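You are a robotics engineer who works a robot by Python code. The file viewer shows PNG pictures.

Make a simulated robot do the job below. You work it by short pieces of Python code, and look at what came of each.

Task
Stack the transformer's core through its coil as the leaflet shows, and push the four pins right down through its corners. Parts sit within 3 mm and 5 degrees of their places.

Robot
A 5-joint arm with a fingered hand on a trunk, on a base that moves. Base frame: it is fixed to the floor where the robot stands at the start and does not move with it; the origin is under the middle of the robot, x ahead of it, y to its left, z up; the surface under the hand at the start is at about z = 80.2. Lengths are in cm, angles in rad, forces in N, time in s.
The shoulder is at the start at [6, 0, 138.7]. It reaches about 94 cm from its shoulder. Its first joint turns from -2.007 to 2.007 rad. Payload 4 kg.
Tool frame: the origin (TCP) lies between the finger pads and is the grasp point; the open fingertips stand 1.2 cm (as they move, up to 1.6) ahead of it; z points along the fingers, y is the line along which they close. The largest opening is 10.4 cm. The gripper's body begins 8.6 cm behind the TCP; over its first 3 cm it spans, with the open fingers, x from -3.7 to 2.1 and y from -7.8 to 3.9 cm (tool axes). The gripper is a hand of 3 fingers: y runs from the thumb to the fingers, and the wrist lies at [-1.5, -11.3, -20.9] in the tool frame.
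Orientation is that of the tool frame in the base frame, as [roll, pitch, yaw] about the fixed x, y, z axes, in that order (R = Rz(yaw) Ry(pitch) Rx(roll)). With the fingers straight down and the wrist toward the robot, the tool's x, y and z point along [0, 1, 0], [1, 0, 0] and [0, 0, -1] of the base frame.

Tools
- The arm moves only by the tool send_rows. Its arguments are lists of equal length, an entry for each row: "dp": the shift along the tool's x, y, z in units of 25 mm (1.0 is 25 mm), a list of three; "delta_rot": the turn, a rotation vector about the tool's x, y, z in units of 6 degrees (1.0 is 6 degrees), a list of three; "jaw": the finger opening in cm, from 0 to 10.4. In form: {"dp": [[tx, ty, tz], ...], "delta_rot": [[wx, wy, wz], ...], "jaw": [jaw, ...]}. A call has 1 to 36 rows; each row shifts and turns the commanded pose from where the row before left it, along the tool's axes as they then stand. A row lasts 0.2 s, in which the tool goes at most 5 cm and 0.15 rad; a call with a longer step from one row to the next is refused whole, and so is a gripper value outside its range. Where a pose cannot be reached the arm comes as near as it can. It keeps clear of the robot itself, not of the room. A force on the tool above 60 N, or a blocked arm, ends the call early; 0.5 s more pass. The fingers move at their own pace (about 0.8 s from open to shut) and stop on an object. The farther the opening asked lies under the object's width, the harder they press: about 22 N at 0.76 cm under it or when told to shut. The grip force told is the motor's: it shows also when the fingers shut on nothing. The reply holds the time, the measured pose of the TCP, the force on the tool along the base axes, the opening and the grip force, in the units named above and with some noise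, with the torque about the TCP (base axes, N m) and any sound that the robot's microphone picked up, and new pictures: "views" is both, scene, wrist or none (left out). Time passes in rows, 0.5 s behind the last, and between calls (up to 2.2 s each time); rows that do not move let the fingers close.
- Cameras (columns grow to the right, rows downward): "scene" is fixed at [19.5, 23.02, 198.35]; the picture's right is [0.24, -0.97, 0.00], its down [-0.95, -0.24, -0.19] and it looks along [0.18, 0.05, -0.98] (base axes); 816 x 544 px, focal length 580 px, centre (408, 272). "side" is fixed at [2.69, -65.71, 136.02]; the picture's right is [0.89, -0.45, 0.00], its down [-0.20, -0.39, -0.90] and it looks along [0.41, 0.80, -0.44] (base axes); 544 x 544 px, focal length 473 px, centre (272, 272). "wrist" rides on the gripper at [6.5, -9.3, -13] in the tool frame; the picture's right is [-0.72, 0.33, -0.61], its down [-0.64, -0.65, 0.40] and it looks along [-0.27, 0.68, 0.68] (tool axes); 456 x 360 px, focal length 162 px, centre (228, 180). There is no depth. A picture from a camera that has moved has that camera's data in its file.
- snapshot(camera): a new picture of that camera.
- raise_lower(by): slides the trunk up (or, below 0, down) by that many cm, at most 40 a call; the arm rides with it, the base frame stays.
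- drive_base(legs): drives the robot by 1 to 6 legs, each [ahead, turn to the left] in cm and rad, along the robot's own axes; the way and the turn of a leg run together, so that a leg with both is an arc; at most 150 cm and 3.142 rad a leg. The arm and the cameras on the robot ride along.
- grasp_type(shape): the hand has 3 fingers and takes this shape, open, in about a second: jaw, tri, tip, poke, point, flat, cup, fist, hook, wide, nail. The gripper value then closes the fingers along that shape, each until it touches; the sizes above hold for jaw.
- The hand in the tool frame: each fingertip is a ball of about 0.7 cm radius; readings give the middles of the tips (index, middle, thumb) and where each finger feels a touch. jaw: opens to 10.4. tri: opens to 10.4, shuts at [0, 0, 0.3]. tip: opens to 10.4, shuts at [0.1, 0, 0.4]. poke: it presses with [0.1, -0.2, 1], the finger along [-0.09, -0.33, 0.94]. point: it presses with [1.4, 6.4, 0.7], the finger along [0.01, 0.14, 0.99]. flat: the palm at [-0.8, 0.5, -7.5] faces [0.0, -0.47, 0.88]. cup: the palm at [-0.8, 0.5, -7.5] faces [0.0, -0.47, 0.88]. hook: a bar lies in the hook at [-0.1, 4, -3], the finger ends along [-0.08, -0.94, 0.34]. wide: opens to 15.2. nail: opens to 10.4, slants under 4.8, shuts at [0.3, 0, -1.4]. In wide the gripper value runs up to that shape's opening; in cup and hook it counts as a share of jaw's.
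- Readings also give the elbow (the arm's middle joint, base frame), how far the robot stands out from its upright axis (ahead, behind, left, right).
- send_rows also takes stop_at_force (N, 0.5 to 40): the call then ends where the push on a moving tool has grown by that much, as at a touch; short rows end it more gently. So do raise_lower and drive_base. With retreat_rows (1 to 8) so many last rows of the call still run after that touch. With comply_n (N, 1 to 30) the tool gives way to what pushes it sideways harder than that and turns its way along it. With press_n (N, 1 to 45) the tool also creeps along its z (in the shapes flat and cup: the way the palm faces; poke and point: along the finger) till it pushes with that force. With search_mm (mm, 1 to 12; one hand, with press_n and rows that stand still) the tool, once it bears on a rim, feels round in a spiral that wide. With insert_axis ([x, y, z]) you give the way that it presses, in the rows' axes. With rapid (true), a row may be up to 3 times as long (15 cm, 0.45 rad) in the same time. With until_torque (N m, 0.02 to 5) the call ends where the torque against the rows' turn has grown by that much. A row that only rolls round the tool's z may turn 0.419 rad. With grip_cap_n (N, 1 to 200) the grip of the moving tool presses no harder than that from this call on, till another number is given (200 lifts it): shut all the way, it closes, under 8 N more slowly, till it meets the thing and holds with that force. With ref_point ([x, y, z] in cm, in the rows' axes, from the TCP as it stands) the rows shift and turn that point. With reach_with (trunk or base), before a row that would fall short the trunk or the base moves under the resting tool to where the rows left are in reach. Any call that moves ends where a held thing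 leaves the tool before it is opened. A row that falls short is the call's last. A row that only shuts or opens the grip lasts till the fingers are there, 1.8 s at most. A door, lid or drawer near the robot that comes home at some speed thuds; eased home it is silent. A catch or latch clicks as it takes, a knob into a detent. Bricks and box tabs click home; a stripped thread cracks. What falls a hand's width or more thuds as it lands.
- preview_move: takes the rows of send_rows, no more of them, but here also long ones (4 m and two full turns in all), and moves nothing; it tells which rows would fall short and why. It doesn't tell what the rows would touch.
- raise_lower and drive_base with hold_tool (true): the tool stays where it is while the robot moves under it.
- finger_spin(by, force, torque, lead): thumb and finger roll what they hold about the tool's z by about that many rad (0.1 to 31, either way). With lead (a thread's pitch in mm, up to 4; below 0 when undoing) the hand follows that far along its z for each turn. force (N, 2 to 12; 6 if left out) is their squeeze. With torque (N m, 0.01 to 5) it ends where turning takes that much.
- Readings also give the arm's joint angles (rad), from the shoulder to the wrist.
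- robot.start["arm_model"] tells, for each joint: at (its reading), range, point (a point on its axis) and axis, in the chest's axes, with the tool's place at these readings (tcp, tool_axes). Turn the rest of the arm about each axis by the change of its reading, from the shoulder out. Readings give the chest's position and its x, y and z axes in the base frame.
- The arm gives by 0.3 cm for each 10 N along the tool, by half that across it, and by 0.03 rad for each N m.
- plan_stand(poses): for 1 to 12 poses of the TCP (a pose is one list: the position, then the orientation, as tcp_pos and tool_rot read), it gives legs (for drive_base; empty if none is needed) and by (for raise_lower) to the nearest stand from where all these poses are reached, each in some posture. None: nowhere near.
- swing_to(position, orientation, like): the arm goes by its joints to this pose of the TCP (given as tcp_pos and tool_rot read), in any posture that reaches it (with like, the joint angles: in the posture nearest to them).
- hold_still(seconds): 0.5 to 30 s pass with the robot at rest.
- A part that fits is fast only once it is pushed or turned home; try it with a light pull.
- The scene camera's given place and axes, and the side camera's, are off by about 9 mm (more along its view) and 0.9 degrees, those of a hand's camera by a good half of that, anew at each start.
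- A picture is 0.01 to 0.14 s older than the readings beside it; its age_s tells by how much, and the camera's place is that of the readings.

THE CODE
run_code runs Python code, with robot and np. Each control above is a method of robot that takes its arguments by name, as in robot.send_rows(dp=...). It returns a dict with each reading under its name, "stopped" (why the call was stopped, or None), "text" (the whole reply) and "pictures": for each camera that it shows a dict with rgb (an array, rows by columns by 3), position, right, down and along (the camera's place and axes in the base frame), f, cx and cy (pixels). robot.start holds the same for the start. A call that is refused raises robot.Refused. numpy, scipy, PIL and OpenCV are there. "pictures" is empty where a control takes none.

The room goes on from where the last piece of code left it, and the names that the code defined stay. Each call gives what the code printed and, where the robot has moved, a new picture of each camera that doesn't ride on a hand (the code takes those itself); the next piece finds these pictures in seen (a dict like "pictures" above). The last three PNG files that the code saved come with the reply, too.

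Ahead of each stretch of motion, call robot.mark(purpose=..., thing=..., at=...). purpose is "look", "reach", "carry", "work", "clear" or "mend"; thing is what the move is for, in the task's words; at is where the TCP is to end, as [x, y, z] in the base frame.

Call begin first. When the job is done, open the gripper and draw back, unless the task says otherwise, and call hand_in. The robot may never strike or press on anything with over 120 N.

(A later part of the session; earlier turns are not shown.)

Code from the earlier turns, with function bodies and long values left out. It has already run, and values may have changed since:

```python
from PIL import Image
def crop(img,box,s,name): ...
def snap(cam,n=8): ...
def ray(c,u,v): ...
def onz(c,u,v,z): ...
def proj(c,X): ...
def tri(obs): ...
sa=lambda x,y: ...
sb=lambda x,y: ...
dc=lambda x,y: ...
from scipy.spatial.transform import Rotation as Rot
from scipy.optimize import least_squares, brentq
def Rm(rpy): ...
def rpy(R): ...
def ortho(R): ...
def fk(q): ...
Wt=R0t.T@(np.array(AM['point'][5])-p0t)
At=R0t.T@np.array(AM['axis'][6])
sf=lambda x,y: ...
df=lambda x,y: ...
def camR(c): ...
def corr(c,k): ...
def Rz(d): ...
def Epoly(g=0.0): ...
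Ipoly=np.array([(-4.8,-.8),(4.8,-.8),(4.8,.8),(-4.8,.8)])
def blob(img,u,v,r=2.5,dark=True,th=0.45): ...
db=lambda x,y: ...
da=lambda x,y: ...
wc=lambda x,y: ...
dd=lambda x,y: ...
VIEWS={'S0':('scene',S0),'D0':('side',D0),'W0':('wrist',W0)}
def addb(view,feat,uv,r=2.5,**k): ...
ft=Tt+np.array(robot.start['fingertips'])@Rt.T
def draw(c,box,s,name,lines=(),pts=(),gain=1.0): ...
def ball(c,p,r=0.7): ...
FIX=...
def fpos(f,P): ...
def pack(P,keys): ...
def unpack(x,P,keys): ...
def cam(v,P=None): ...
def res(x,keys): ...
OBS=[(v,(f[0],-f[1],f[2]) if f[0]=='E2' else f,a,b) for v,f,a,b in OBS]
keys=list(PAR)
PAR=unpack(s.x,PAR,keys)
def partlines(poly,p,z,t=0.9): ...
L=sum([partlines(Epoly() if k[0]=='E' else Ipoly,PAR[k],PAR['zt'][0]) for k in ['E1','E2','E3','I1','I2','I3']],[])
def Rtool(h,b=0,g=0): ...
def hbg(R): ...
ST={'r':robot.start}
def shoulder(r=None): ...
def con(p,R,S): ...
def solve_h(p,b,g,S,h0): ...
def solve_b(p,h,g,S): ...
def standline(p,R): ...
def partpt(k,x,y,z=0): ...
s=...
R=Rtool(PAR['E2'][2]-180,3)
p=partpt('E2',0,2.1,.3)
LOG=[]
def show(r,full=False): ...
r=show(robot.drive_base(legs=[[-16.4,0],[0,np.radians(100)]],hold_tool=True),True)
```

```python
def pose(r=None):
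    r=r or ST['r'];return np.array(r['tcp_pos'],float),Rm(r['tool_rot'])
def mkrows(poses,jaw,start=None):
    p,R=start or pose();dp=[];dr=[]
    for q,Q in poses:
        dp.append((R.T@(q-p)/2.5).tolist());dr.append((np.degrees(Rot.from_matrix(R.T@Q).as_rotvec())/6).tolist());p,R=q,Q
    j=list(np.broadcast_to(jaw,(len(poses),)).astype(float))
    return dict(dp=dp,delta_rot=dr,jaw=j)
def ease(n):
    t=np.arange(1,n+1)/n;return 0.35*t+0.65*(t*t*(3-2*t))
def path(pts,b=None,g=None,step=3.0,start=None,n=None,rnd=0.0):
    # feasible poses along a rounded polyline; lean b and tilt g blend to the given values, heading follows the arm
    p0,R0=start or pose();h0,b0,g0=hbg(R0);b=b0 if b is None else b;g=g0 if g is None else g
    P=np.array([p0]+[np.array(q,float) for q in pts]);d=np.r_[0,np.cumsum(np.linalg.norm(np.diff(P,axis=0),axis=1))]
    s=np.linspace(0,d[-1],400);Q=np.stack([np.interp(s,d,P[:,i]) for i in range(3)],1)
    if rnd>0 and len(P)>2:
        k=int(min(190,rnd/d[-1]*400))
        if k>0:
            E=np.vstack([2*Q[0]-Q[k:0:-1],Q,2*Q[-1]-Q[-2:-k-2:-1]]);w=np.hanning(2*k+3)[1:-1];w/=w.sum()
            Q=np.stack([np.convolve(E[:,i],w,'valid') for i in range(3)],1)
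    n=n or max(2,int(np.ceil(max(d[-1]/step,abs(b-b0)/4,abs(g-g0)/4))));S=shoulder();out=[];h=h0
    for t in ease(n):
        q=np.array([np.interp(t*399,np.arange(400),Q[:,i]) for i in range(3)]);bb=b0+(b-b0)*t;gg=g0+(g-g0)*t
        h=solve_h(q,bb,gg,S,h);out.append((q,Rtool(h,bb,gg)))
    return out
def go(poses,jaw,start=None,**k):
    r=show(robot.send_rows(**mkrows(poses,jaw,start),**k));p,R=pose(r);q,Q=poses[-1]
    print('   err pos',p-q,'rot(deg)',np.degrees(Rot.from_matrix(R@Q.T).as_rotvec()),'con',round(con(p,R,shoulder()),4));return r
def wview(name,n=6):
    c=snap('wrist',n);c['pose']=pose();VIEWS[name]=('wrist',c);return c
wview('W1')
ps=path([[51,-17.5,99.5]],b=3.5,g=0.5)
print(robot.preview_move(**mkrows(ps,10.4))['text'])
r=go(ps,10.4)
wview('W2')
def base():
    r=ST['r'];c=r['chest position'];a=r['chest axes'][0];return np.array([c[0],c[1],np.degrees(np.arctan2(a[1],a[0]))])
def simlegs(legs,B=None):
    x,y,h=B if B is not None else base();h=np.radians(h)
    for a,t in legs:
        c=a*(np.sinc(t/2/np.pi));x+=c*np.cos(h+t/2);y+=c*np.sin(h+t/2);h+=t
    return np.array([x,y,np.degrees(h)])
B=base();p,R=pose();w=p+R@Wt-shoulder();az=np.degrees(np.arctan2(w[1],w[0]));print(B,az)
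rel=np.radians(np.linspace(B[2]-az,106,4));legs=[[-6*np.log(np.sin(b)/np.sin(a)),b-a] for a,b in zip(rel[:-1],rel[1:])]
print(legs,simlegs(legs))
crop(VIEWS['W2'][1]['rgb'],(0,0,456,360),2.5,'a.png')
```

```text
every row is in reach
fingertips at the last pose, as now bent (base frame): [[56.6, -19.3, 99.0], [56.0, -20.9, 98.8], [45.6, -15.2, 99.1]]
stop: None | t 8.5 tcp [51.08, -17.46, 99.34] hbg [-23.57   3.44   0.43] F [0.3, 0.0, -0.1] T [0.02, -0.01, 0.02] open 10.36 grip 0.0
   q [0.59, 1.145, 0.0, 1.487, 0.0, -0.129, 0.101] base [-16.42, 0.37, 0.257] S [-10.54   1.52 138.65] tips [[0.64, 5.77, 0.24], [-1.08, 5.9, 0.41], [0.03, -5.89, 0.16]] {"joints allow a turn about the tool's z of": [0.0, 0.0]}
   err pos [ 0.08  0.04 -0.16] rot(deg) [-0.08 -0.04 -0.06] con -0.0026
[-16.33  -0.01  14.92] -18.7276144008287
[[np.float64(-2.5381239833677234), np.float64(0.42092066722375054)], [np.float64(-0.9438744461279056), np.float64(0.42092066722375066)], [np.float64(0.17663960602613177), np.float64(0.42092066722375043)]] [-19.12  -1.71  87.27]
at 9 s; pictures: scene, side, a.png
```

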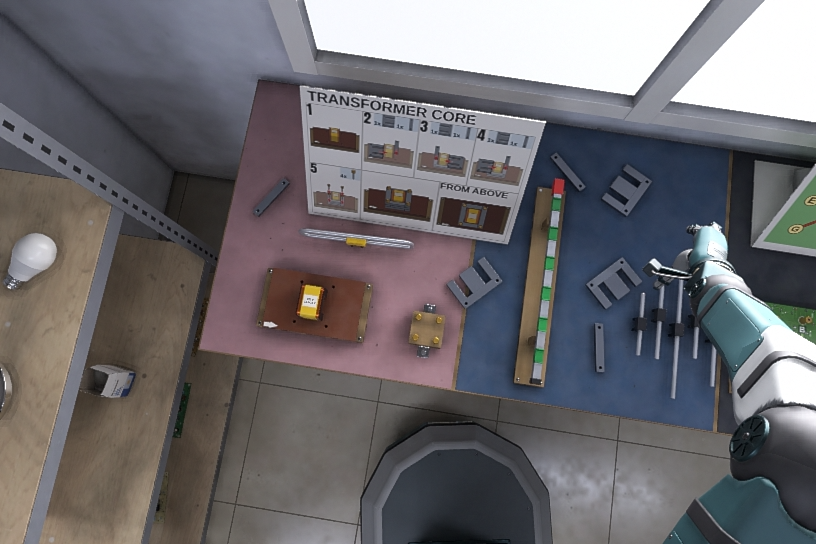

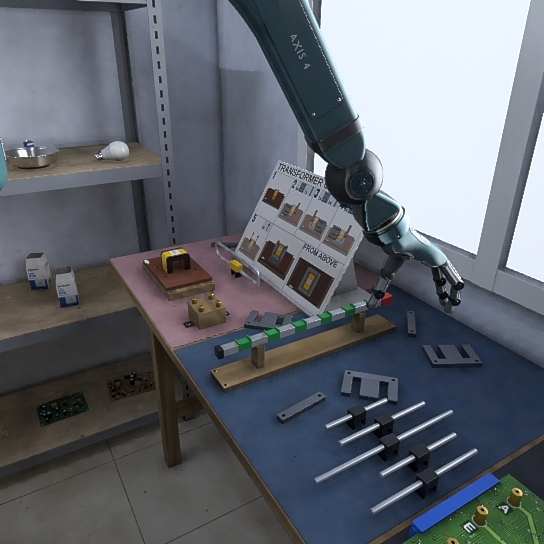

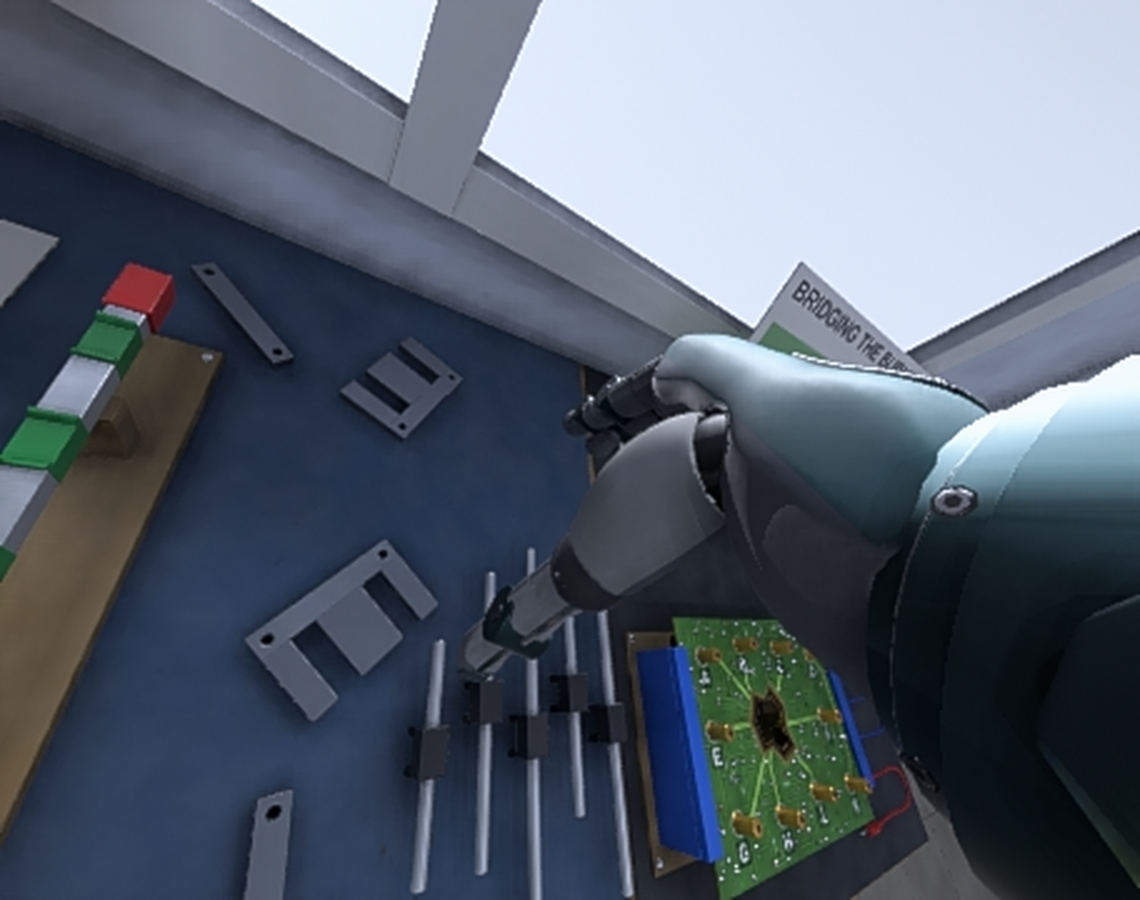

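```python
VIEWS['S1']=('scene',snap('scene',8))
r=show(robot.drive_base(legs=[[float(a),float(t)] for a,t in legs],hold_tool=True))
print(base()); 
def arc_to(C,B=None):
    B=base() if B is None else B;d=np.array(C[:2])-B[:2];ch=np.degrees(np.arctan2(d[1],d[0]));t=np.radians(2*(ch-B[2]));return [np.linalg.norm(d)/np.sinc(t/2/np.pi),t]
l=arc_to([-14.35,23.5]);print(l,simlegs([l]))
```

```text
stop: None | t 20.3 tcp [50.99, -17.35, 99.33] hbg [-23.05   3.44   0.55] F [-0.2, 1.4, -0.3] T [-0.01, 0.03, -0.01] open 10.36 grip 0.1
   q [1.854, 1.351, 0.0, 1.0, 0.0, 0.152, 0.098] base [-19.04, -1.8, 1.53] S [-18.78   4.25 138.68] tips [[0.64, 5.77, 0.24], [-1.08, 5.9, 0.41], [0.03, -5.89, 0.16]] {}
[-19.04  -1.73  87.58]
[np.float64(25.74802055675055), np.float64(-0.28295832499336565)] [-14.35  23.5   71.36]
at 20 s; pictures: scene, side
```

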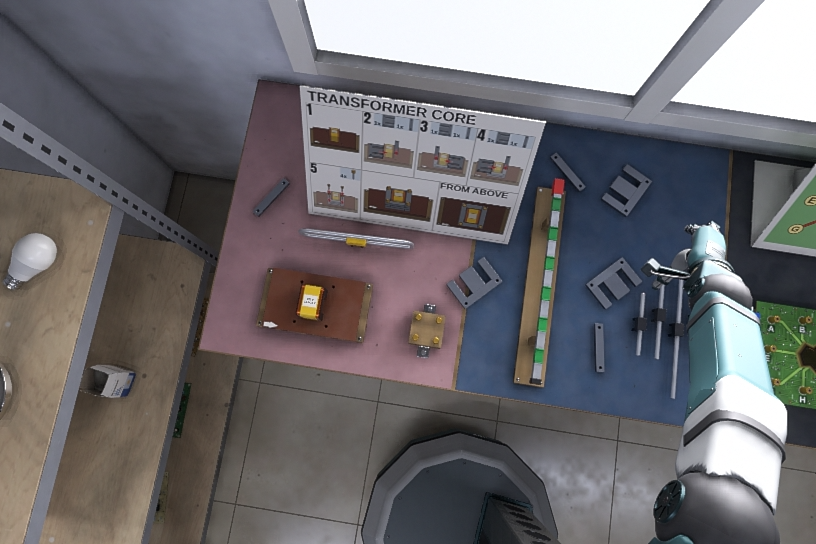

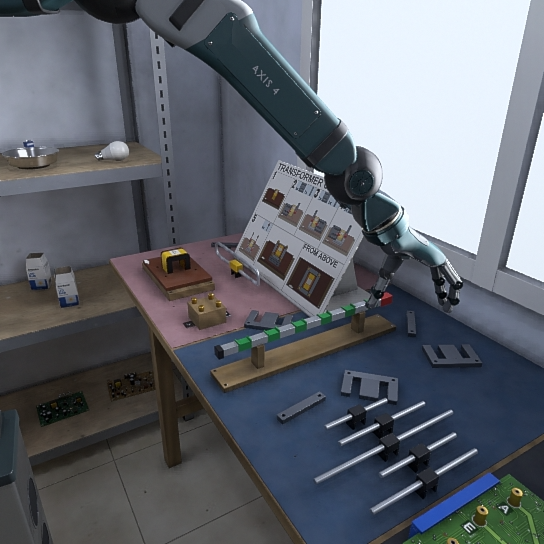

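```python
def auto(view,feats,maxshift=None,rr=None,quiet=False):
    c=cam(view)
    for f in feats:
        X=fpos(f,PAR);uv=proj(c,X)[0];dist=(X-c['position'])@c['along'];r=rr or max(2,0.55*c['f']/dist)
        H,Wd=c['rgb'].shape[:2]
        if not(r<uv[0]<Wd-r and r<uv[1]<H-r) or dist<0: print('out',view,f);continue
        u,v=blob(c['rgb'],*uv,r=r);sh=np.hypot(u-uv[0],v-uv[1]);ok=sh<(maxshift or max(1.5,r))
        if not quiet: print(view,f,np.round([u,v],1),'shift',np.round([u-uv[0],v-uv[1]],2),ok)
        if ok:
            OBS[:]=[o for o in OBS if not(o[0]==view and o[1]==f)];OBS.append((view,f,u,v))
H=lambda *ks:[(k,s,0) for k in ks for s in (-4,4)]
auto('S1',H('E2','E3'));auto('W2',H('E2','E3','I2')+[('I3',4,0)]);auto('W1',H('E2','I2')+[('E1',4,0)])
# each wrist view gets its own small pose error (reading noise)
def cam(v,P=None):
    P=P or PAR;c=corr(VIEWS[v][1],P[VIEWS[v][0]])
    return corr(c,P['n'+v]) if 'n'+v in P else c
def res(x,keys):
    P=unpack(x,PAR,keys);C={v:cam(v,P) for v in set([o[0] for o in OBS]+[o[0] for o in FIX])};r=[]
    for v,f,a,b in OBS: r+=list((proj(C[v],fpos(f,P))[0]-[a,b])/.2)
    for v,X,a,b,s in FIX: r+=list((proj(C[v],X)[0]-[a,b])/s)
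    for k,s in (('scene',1),('side',1),('wrist',.6)): r+=list(P[k]/(s*np.array([.55,.55,.9,.55,.55,.55])))
    for k in P:
        if k[0]=='n': r+=list(P[k]/np.array([.04,.04,.04,.1,.1,.1]))
    r.append((P['zt'][0]-81.1)/.2)
    return np.array(r)
def fit(verbose=True):
    global PAR
    for v in set(o[0] for o in OBS):
        if VIEWS[v][0]=='wrist' and 'n'+v not in PAR: PAR['n'+v]=np.zeros(6)
    keys=list(PAR); s=least_squares(res,pack(PAR,keys),args=(keys,),loss='soft_l1'); PAR=unpack(s.x,PAR,keys)
    sd=unpack(np.sqrt(np.diag(np.linalg.pinv(s.jac.T@s.jac))),PAR,keys)
    if verbose:
        for k in PAR:
            if k[0]!='n' or np.abs(PAR[k]).max()>.12: print(k,PAR[k],'+-',sd[k])
    for i,o in enumerate(OBS):
        if np.abs(s.fun[2*i:2*i+2]).max()>2.5: print('big',o[:2],s.fun[2*i:2*i+2]*.2)
fit()
w,a=standline(partpt('E2',0,2.1),Rtool(PAR['E2'][2]-180,3.5,.5));S1=w[:2]-63*a;C=S1-6*np.array([np.cos(1.24),np.sin(1.24)]);l=arc_to(C);print(S1,C,l,simlegs([l]))
```

```text
S1 ('E2', -4, 0) [621.8 262.5] shift [-0.1   0.05] True
S1 ('E2', 4, 0) [591.7 285.1] shift [-0.04  0.05] True
S1 ('E3', -4, 0) [626.1 210.9] shift [0.07 0.12] True
S1 ('E3', 4, 0) [647.1 181.8] shift [-0.02 -0.  ] True
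W2 ('E2', -4, 0) [153.2 221.6] shift [0.83 0.48] True
W2 ('E2', 4, 0) [107.  255.8] shift [1.33 0.61] True
W2 ('E3', -4, 0) [161.  170.6] shift [0.73 0.49] True
W2 ('E3', 4, 0) [180.7 151. ] shift [0.53 0.39] True
W2 ('I2', -4, 0) [111.1 140.7] shift [0.68 0.43] True
W2 ('I2', 4, 0) [ 83.7 108.9] shift [0.53 0.4 ] True
W2 ('I3', 4, 0) [109.5 325. ] shift [1.58 0.15] True
W1 ('E2', -4, 0) [207.7 286.5] shift [ 0.67 -0.6 ] True
W1 ('E2', 4, 0) [171.3 312. ] shift [ 1.13 -0.88] True
W1 ('I2', -4, 0) [196.9 202.9] shift [ 0.73 -0.02] True
W1 ('I2', 4, 0) [187.1 173.5] shift [ 0.66 -0.02] True
W1 ('E1', 4, 0) [ 32.5 286.8] shift [ 2.57 -0.47] True
scene [ 0.04 -0.3   0.72 -0.29  0.25  0.9 ] +- [0.35 0.42 0.23 0.2  0.17 0.2 ]
side [ 0.06  0.55  0.06  0.26 -0.15 -0.62] +- [0.3  0.2  0.18 0.12 0.18 0.11]
wrist [ 0.74  0.23 -0.45 -0.66 -0.03  0.17] +- [0.13 0.12 0.11 0.19 0.19 0.17]
E1 [ 40.75  12.4  -40.49] +- [0.11 0.1  0.44]
E2 [ 50.29 -11.74 139.27] +- [0.11 0.1  0.27]
E3 [ 68.04 -15.06 -24.36] +- [0.12 0.11 0.32]
I1 [ 50.38  59.55 -27.2 ] +- [0.24 0.16 0.5 ]
I2 [70.1  -0.07 50.55] +- [0.11 0.11 0.29]
I3 [ 35.17 -12.87  11.29] +- [0.11 0.12 0.35]
F [30.35 44.6   4.32] +- [0.19 0.15 0.3 ]
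zt [81.01] +- [0.1]
zF [82.97] +- [0.15]
[-12.29  28.92] [-14.24  23.24] [np.float64(25.523259075068978), np.float64(-0.295134653461255)] [-14.24  23.24  70.67]
at 20 s; pictures: none, as the robot has not moved
```

```python
robot.mark(purpose='reach',thing='first E plate of the core',at=[48.9,-13.3,81.4])
r=show(robot.drive_base(legs=[[float(l[0]),float(l[1])]]))
wview('W3')
r=show(robot.raise_lower(by=-13))
wview('W4')
auto('W3',H('E2','I2'));auto('W4',H('E2'))
fit()
def allparts():
    return sum([partlines(Epoly() if k[0]=='E' else Ipoly,PAR[k],PAR['zt'][0]) for k in ['E1','E2','E3','I1','I2','I3'] if k not in GONE],[])
GONE=set()
def front(c,L): return [l for l in L if ((l-c['position'])@c['along']).min()>1]
draw(cam('W4'),(0,0,456,360),2.8,'a.png',front(cam('W4'),allparts()),gain=1.3)
```

```text
stop: None | t 22.2 tcp [48.21, -11.97, 99.2] hbg [-39.83   3.32   0.55] F [-0.8, -1.0, 0.1] T [0.03, 0.01, 0.02] open 10.36 grip 0.1
   q [1.855, 1.351, 0.0, 1.0, 0.0, 0.154, 0.099] base [-14.11, 23.25, 1.242] S [-12.46  28.66 138.73] tips [[0.64, 5.77, 0.24], [-1.08, 5.9, 0.41], [0.03, -5.89, 0.16]] {}
stop: None | t 24.4 tcp [48.39, -11.93, 86.43] hbg [-39.83   3.32   0.55] F [0.0, 0.6, -0.1] T [-0.02, 0.04, -0.02] open 10.36 grip 0.1
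   q [1.855, 1.353, 0.0, 1.0, 0.0, 0.152, 0.098] base [-14.12, 23.24, 1.242] S [-12.35  28.74 125.87] tips [[0.64, 5.77, 0.24], [-1.08, 5.9, 0.41], [0.03, -5.89, 0.16]] {}
W3 ('E2', -4, 0) [177.8 209.5] shift [-0.3  -0.29] True
W3 ('E2', 4, 0) [152.4 245.2] shift [-0.34 -0.42] True
W3 ('I2', -4, 0) [113.8 143.4] shift [-0.25 -0.36] True
W3 ('I2', 4, 0) [ 73.8 114.9] shift [-0.37 -0.43] True
W4 ('E2', -4, 0) [207.3 183.8] shift [-0.8  -0.64] True
W4 ('E2', 4, 0) [178.2 229.5] shift [-1.08 -0.66] True
scene [ 0.08 -0.27  0.79 -0.25  0.25  0.88] +- [0.35 0.41 0.22 0.19 0.17 0.2 ]
side [ 0.11  0.54  0.1   0.24 -0.15 -0.64] +- [0.3  0.2  0.16 0.11 0.18 0.11]
wrist [ 0.78  0.24 -0.38 -0.65 -0.05  0.19] +- [0.11 0.09 0.1  0.18 0.17 0.17]
E1 [ 40.81  12.38 -40.48] +- [0.09 0.09 0.44]
E2 [ 50.36 -11.74 139.28] +- [0.09 0.08 0.25]
E3 [ 68.11 -15.07 -24.34] +- [0.11 0.1  0.32]
I1 [ 50.43  59.52 -27.17] +- [0.23 0.14 0.5 ]
I2 [70.17 -0.07 50.57] +- [0.09 0.11 0.28]
I3 [ 35.24 -12.88  11.28] +- [0.1  0.1  0.35]
F [30.41 44.57  4.33] +- [0.18 0.13 0.3 ]
zt [80.99] +- [0.09]
zF [82.93] +- [0.14]
at 24 s; pictures: scene, side, a.png
```

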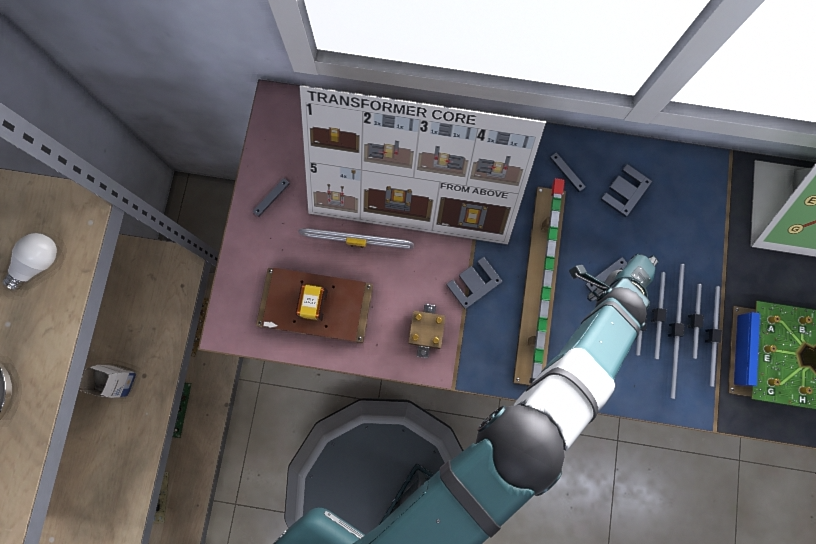

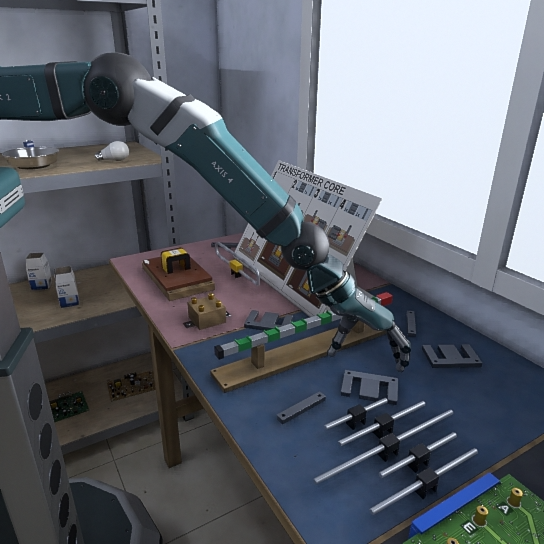

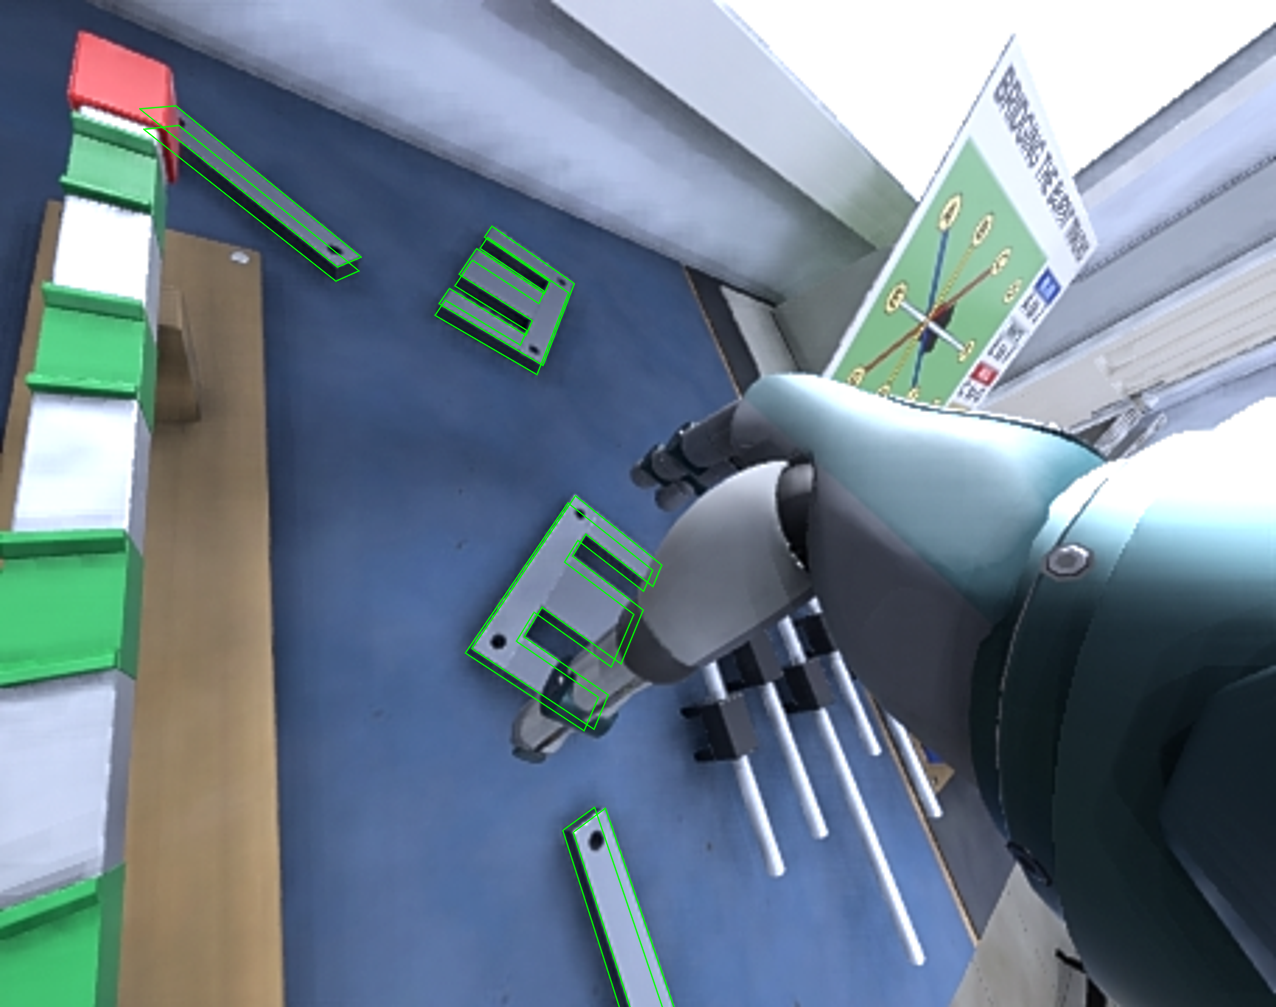

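```python
g=-0.9;tgt=partpt('E2',0,2.05);tgt[2]=81.3;hE=PAR['E2'][2]-180
b=solve_b(tgt,hE,g,shoulder());print(tgt,b)
ps=path([tgt+[0,0,1.3]],b=b,g=g,n=4)
r=go(ps,10.4)
wview('W5');auto('W5',H('E2'));fit(False);print(PAR['E2'],PAR['zt'],PAR['nW5'])
def tips(r=None):
    r=r or ST['r'];p,R=pose(r);return p+np.array(r['fingertips'])@R.T
def inpart(k,X):
    p=PAR[k];return (np.atleast_2d(X)-fpos((k,0,0),PAR))@Rz(p[2])
print(inpart('E2',tips()))
c=cam('W5');draw(c,(150,130,290,300),6,'a.png',front(c,allparts())+[ball(c,p) for p in tips()],gain=1.3)
VIEWS['D1']=('side',snap('side'));c=cam('D1');draw(c,(320,330,430,420),9,'b.png',allparts()+[ball(c,p) for p in tips()],gain=1.5)
```

```text
[ 49.02 -13.29  81.3 ] 3.758364845440422
stop: None | t 25.5 tcp [48.87, -13.26, 82.45] hbg [-40.83   3.78  -0.78] F [-1.0, -0.1, 0.1] T [0.0, -0.01, 0.02] open 10.36 grip 0.0
   q [1.864, 1.497, 0.0, 0.829, 0.0, 0.154, 0.108] base [-14.12, 23.24, 1.242] S [-12.34  28.73 125.88] tips [[0.64, 5.77, 0.24], [-1.08, 5.9, 0.41], [0.03, -5.89, 0.16]] {"joints allow a turn about the tool's z of": [0.0, 0.0]}
   err pos [-0.15  0.03 -0.15] rot(deg) [ 0.1   0.08 -0.11] con -0.0003
W5 ('E2', -4, 0) [212.7 176. ] shift [0.99 0.25] True
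W5 ('E2', 4, 0) [180.  230.7] shift [1.13 0.39] True
[ 50.32 -11.74 139.24] [81.01] [-0.04 -0.01  0.    0.02 -0.08  0.01]
[[-5.66  1.45  1.32]
 [-5.79  3.16  1.04]
 [ 6.    2.05  1.2 ]]
at 26 s; pictures: scene, side, a.png, b.png
```

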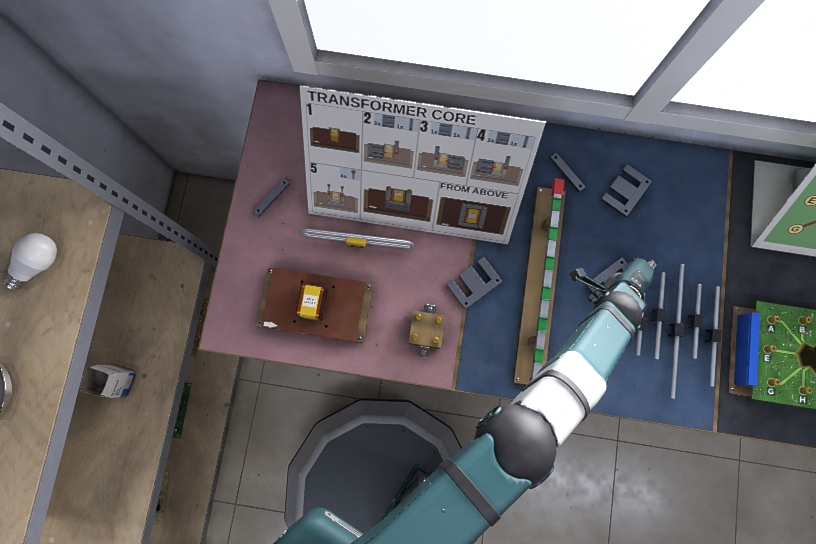

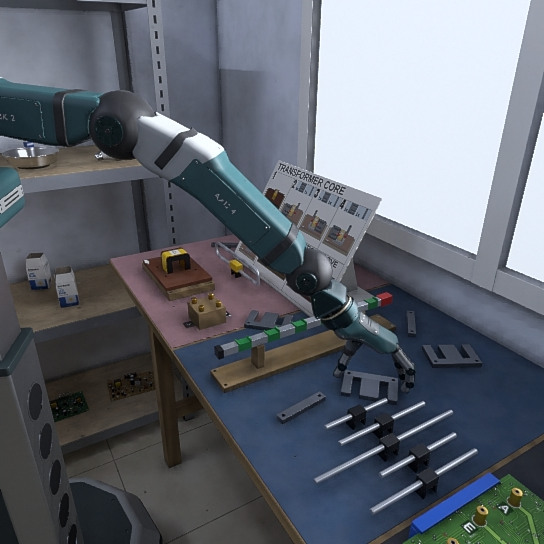

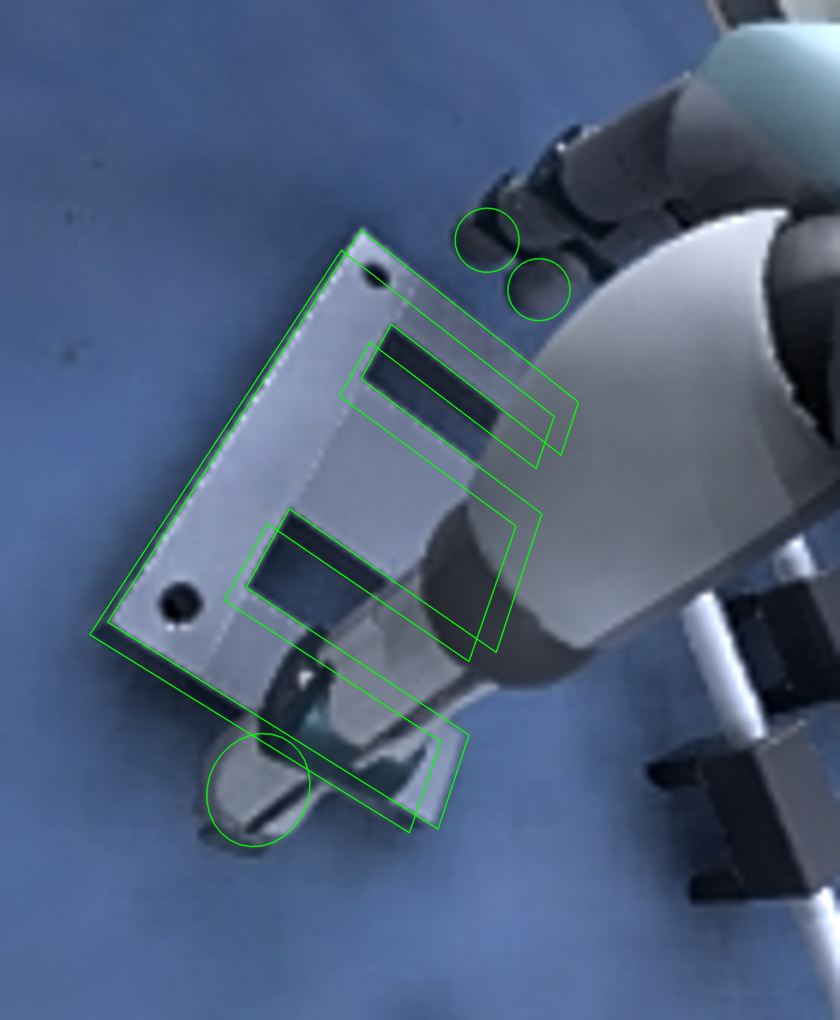

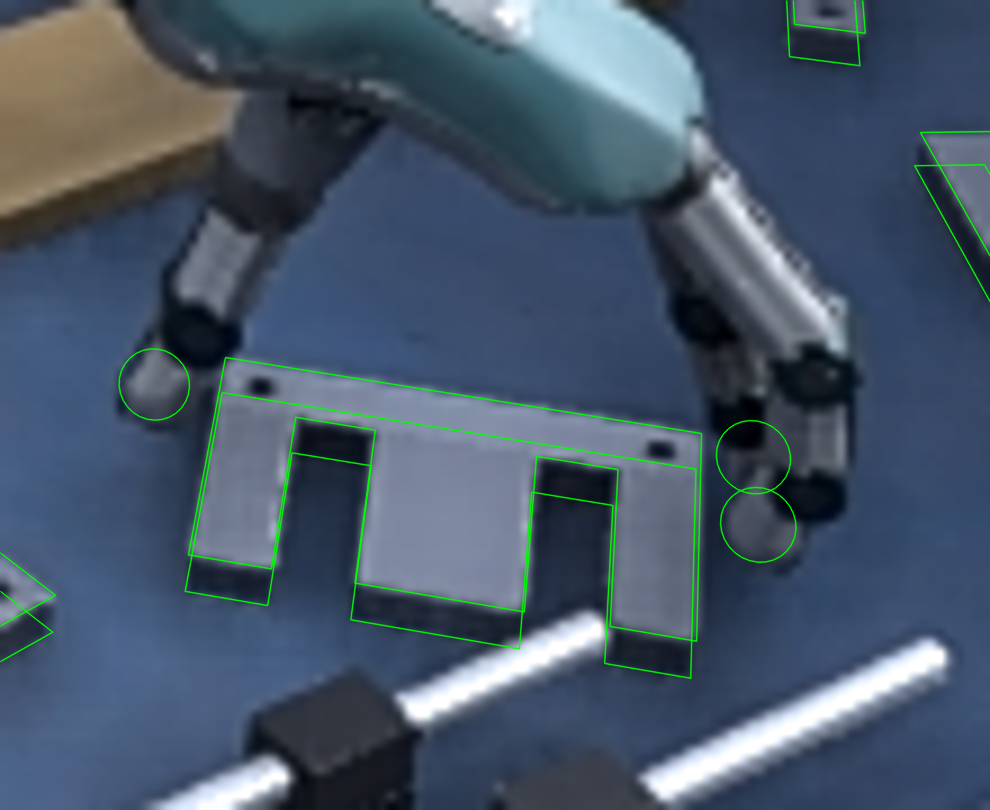

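```python
tgt=partpt('E2',-0.05,2.05);tgt[2]=81.15
p,R=pose()
ps=path([[tgt[0],tgt[1],82.05]],g=-1.0,n=1);ps+=path([tgt],start=ps[-1],n=5)
r=go(ps,10.4,stop_at_force=3.0)
print(inpart('E2',tips()),tips()[:,2])
```

```text
stop: stopped in row 6: the force on the tool changed by as much as was asked; the commanded pose now lies on the row's line, as far along as the tool got | t 27.6 tcp [49.14, -13.37, 81.36] hbg [-40.8    3.84  -1.12] F [-0.9, 0.4, 1.9] T [-0.06, -0.06, -0.03] open 10.4 grip 0.1
   q [1.864, 1.539, 0.0, 0.777, 0.0, 0.157, 0.108] base [-14.12, 23.24, 1.242] S [-12.36  28.74 125.87] tips [[0.64, 5.77, 0.24], [-1.08, 5.9, 0.41], [0.03, -5.89, 0.16]] {'touch': [None, [-1.48, 6.22, 1.12], None], "joints allow a turn about the tool's z of": [0.0, 0.0], 'stopped in row 6': "the force on the tool changed by as much as was asked; the commanded pose now lies on the row's line, as far along as the tool got"}
   err pos [ 0.12 -0.04  0.21] rot(deg) [-0.03 -0.13 -0.04] con -0.0001
[[-5.94  1.35  0.26]
 [-6.07  3.06 -0.02]
 [ 5.72  1.96  0.07]] [81.28 80.99 81.09]
at 28 s; pictures: scene, side
```

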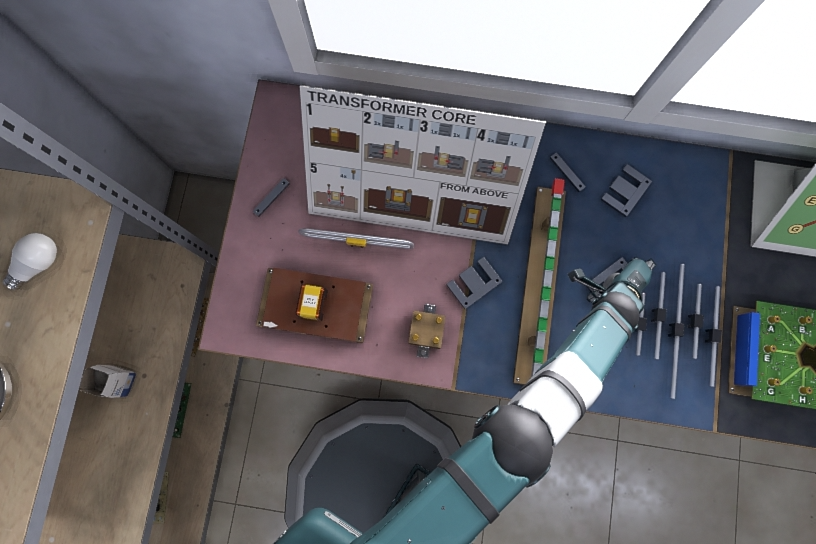

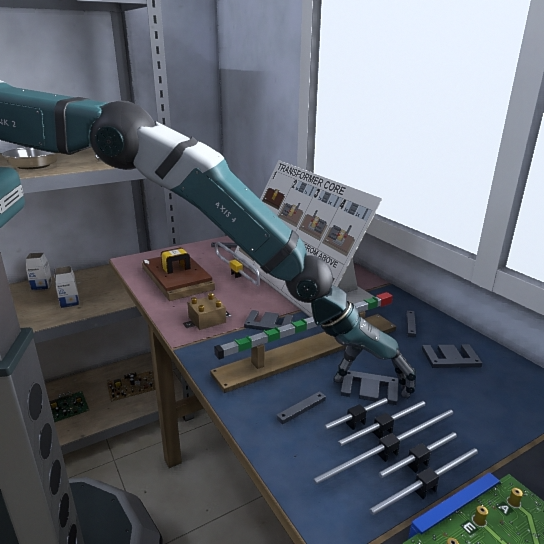

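```python
def still(jaw,n=1,**k): return show(robot.send_rows(dp=[[0,0,0]]*n,delta_rot=[[0,0,0]]*n,jaw=[jaw]*n,**k))
r=still(8.6,3)
print(inpart('E2',tips()),tips()[:,2])
p,R=pose()
print([None if t is None else inpart('E2',p+R@np.array(t))[0] for t in r.get('touch',[])])
wview('W6')
c=cam('W6');draw(c,(150,130,290,300),6,'a.png',front(c,allparts())+[ball(c,p) for p in tips()],gain=1.3)
VIEWS['D1']=('side',snap('side'));c=cam('D1');draw(c,(320,330,430,420),9,'b.png',gain=1.5)
```

```text
stop: None | t 29.3 tcp [49.11, -13.25, 81.41] hbg [-40.73   3.72  -0.89] F [0.2, 0.9, 2.2] T [-0.05, 0.05, 0.02] open 9.11 grip 18.3
   q [1.864, 1.538, 0.0, 0.782, 0.0, 0.157, 0.108] base [-14.12, 23.24, 1.242] S [-12.36  28.76 125.88] tips [[0.63, 5.1, 0.41], [-1.13, 5.18, 0.41], [-0.07, -5.41, 0.32]] {'mean force': [-0.79, 0.55, 1.77], 'touch': [[0.57, 4.65, 0.34], [-1.22, 4.85, 0.57], [-0.04, -4.91, 0.16]], "joints allow a turn about the tool's z of": [0.0, 0.0]}
[[-5.17  1.28  0.11]
 [-5.25  3.03 -0.01]
 [ 5.34  1.99 -0.01]] [81.12 81.01 81.  ]
[array([-4.72,  1.34,  0.17]), array([-4.92,  3.11, -0.18]), array([4.84, 1.97, 0.16])]
at 29 s; pictures: scene, side, a.png, b.png
```

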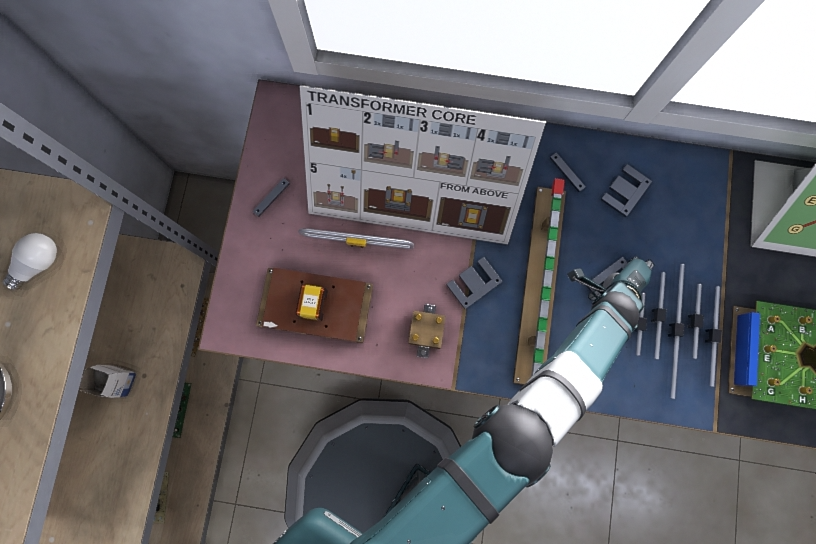

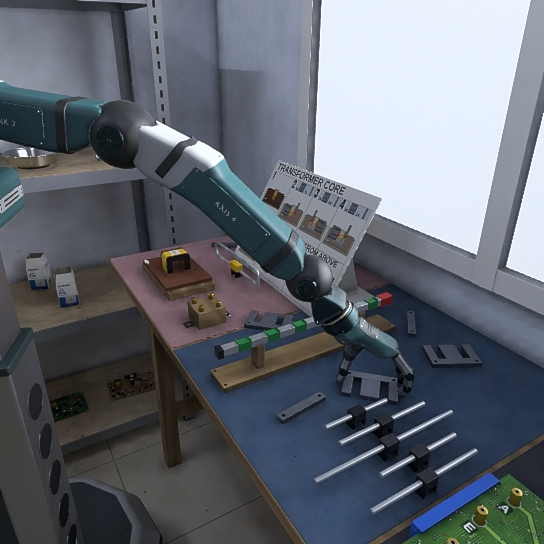

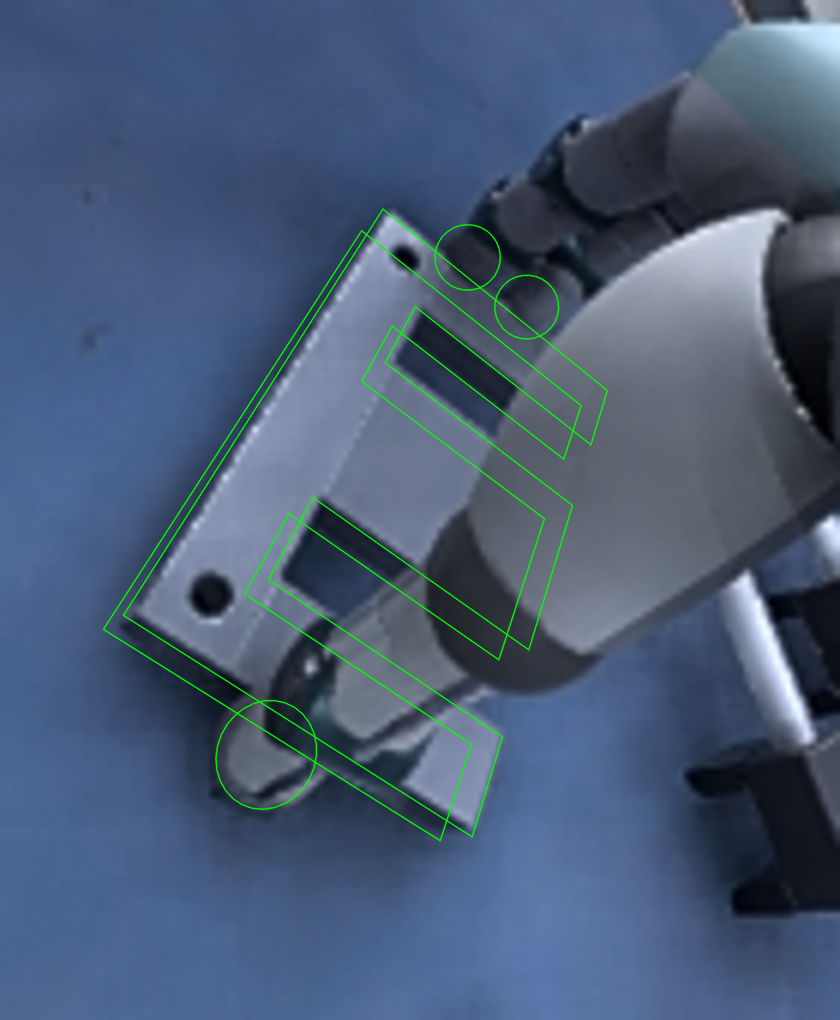

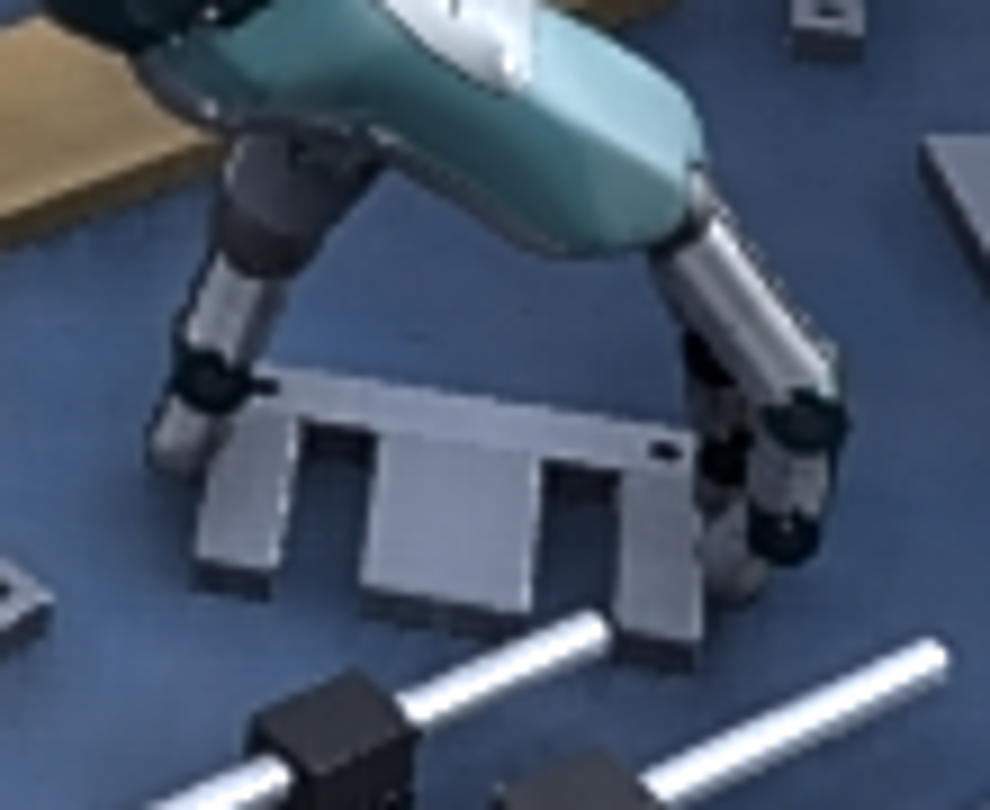

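```python
robot.mark(purpose='carry',thing='first E plate of the core',at=[29.9,51.2,84.3])
p,R=pose()
ps=path([p+[0,0,2.5]],n=4)
r=go(ps,8.6)
wview('W7')
c=cam('W7');a=draw(c,(150,130,290,300),5,None,gain=1.3);b_=draw(cam('W6'),(150,130,290,300),5,None,gain=1.3);Image.fromarray(np.hstack([b_,a])).save('a.png')
VIEWS['D1']=('side',snap('side'));c=cam('D1');draw(c,(320,330,430,420),9,'b.png',gain=1.5)
```

```text
stop: stopped in row 4: the held thing left the tool; the commanded pose is now the measured one | t 30.8 tcp [49.17, -13.25, 83.91] hbg [-40.78   3.72  -0.89] F [-0.2, -1.1, 0.0] T [0.0, 0.03, 0.02] open 8.64 grip 0.0
   q [1.864, 1.463, 0.0, 0.855, 0.0, 0.157, 0.108] base [-14.12, 23.24, 1.242] S [-12.35  28.73 125.88] tips [[0.63, 4.96, 0.41], [-1.11, 4.91, 0.42], [0.0, -5.02, 0.25]] {"joints allow a turn about the tool's z of": [0.0, 0.0], 'stopped in row 4': 'the held thing left the tool; the commanded pose is now the measured one'}
   err pos [0.06 0.   0.  ] rot(deg) [ 0.   -0.   -0.17] con -0.0027
at 31 s; pictures: scene, side, a.png, b.png
```

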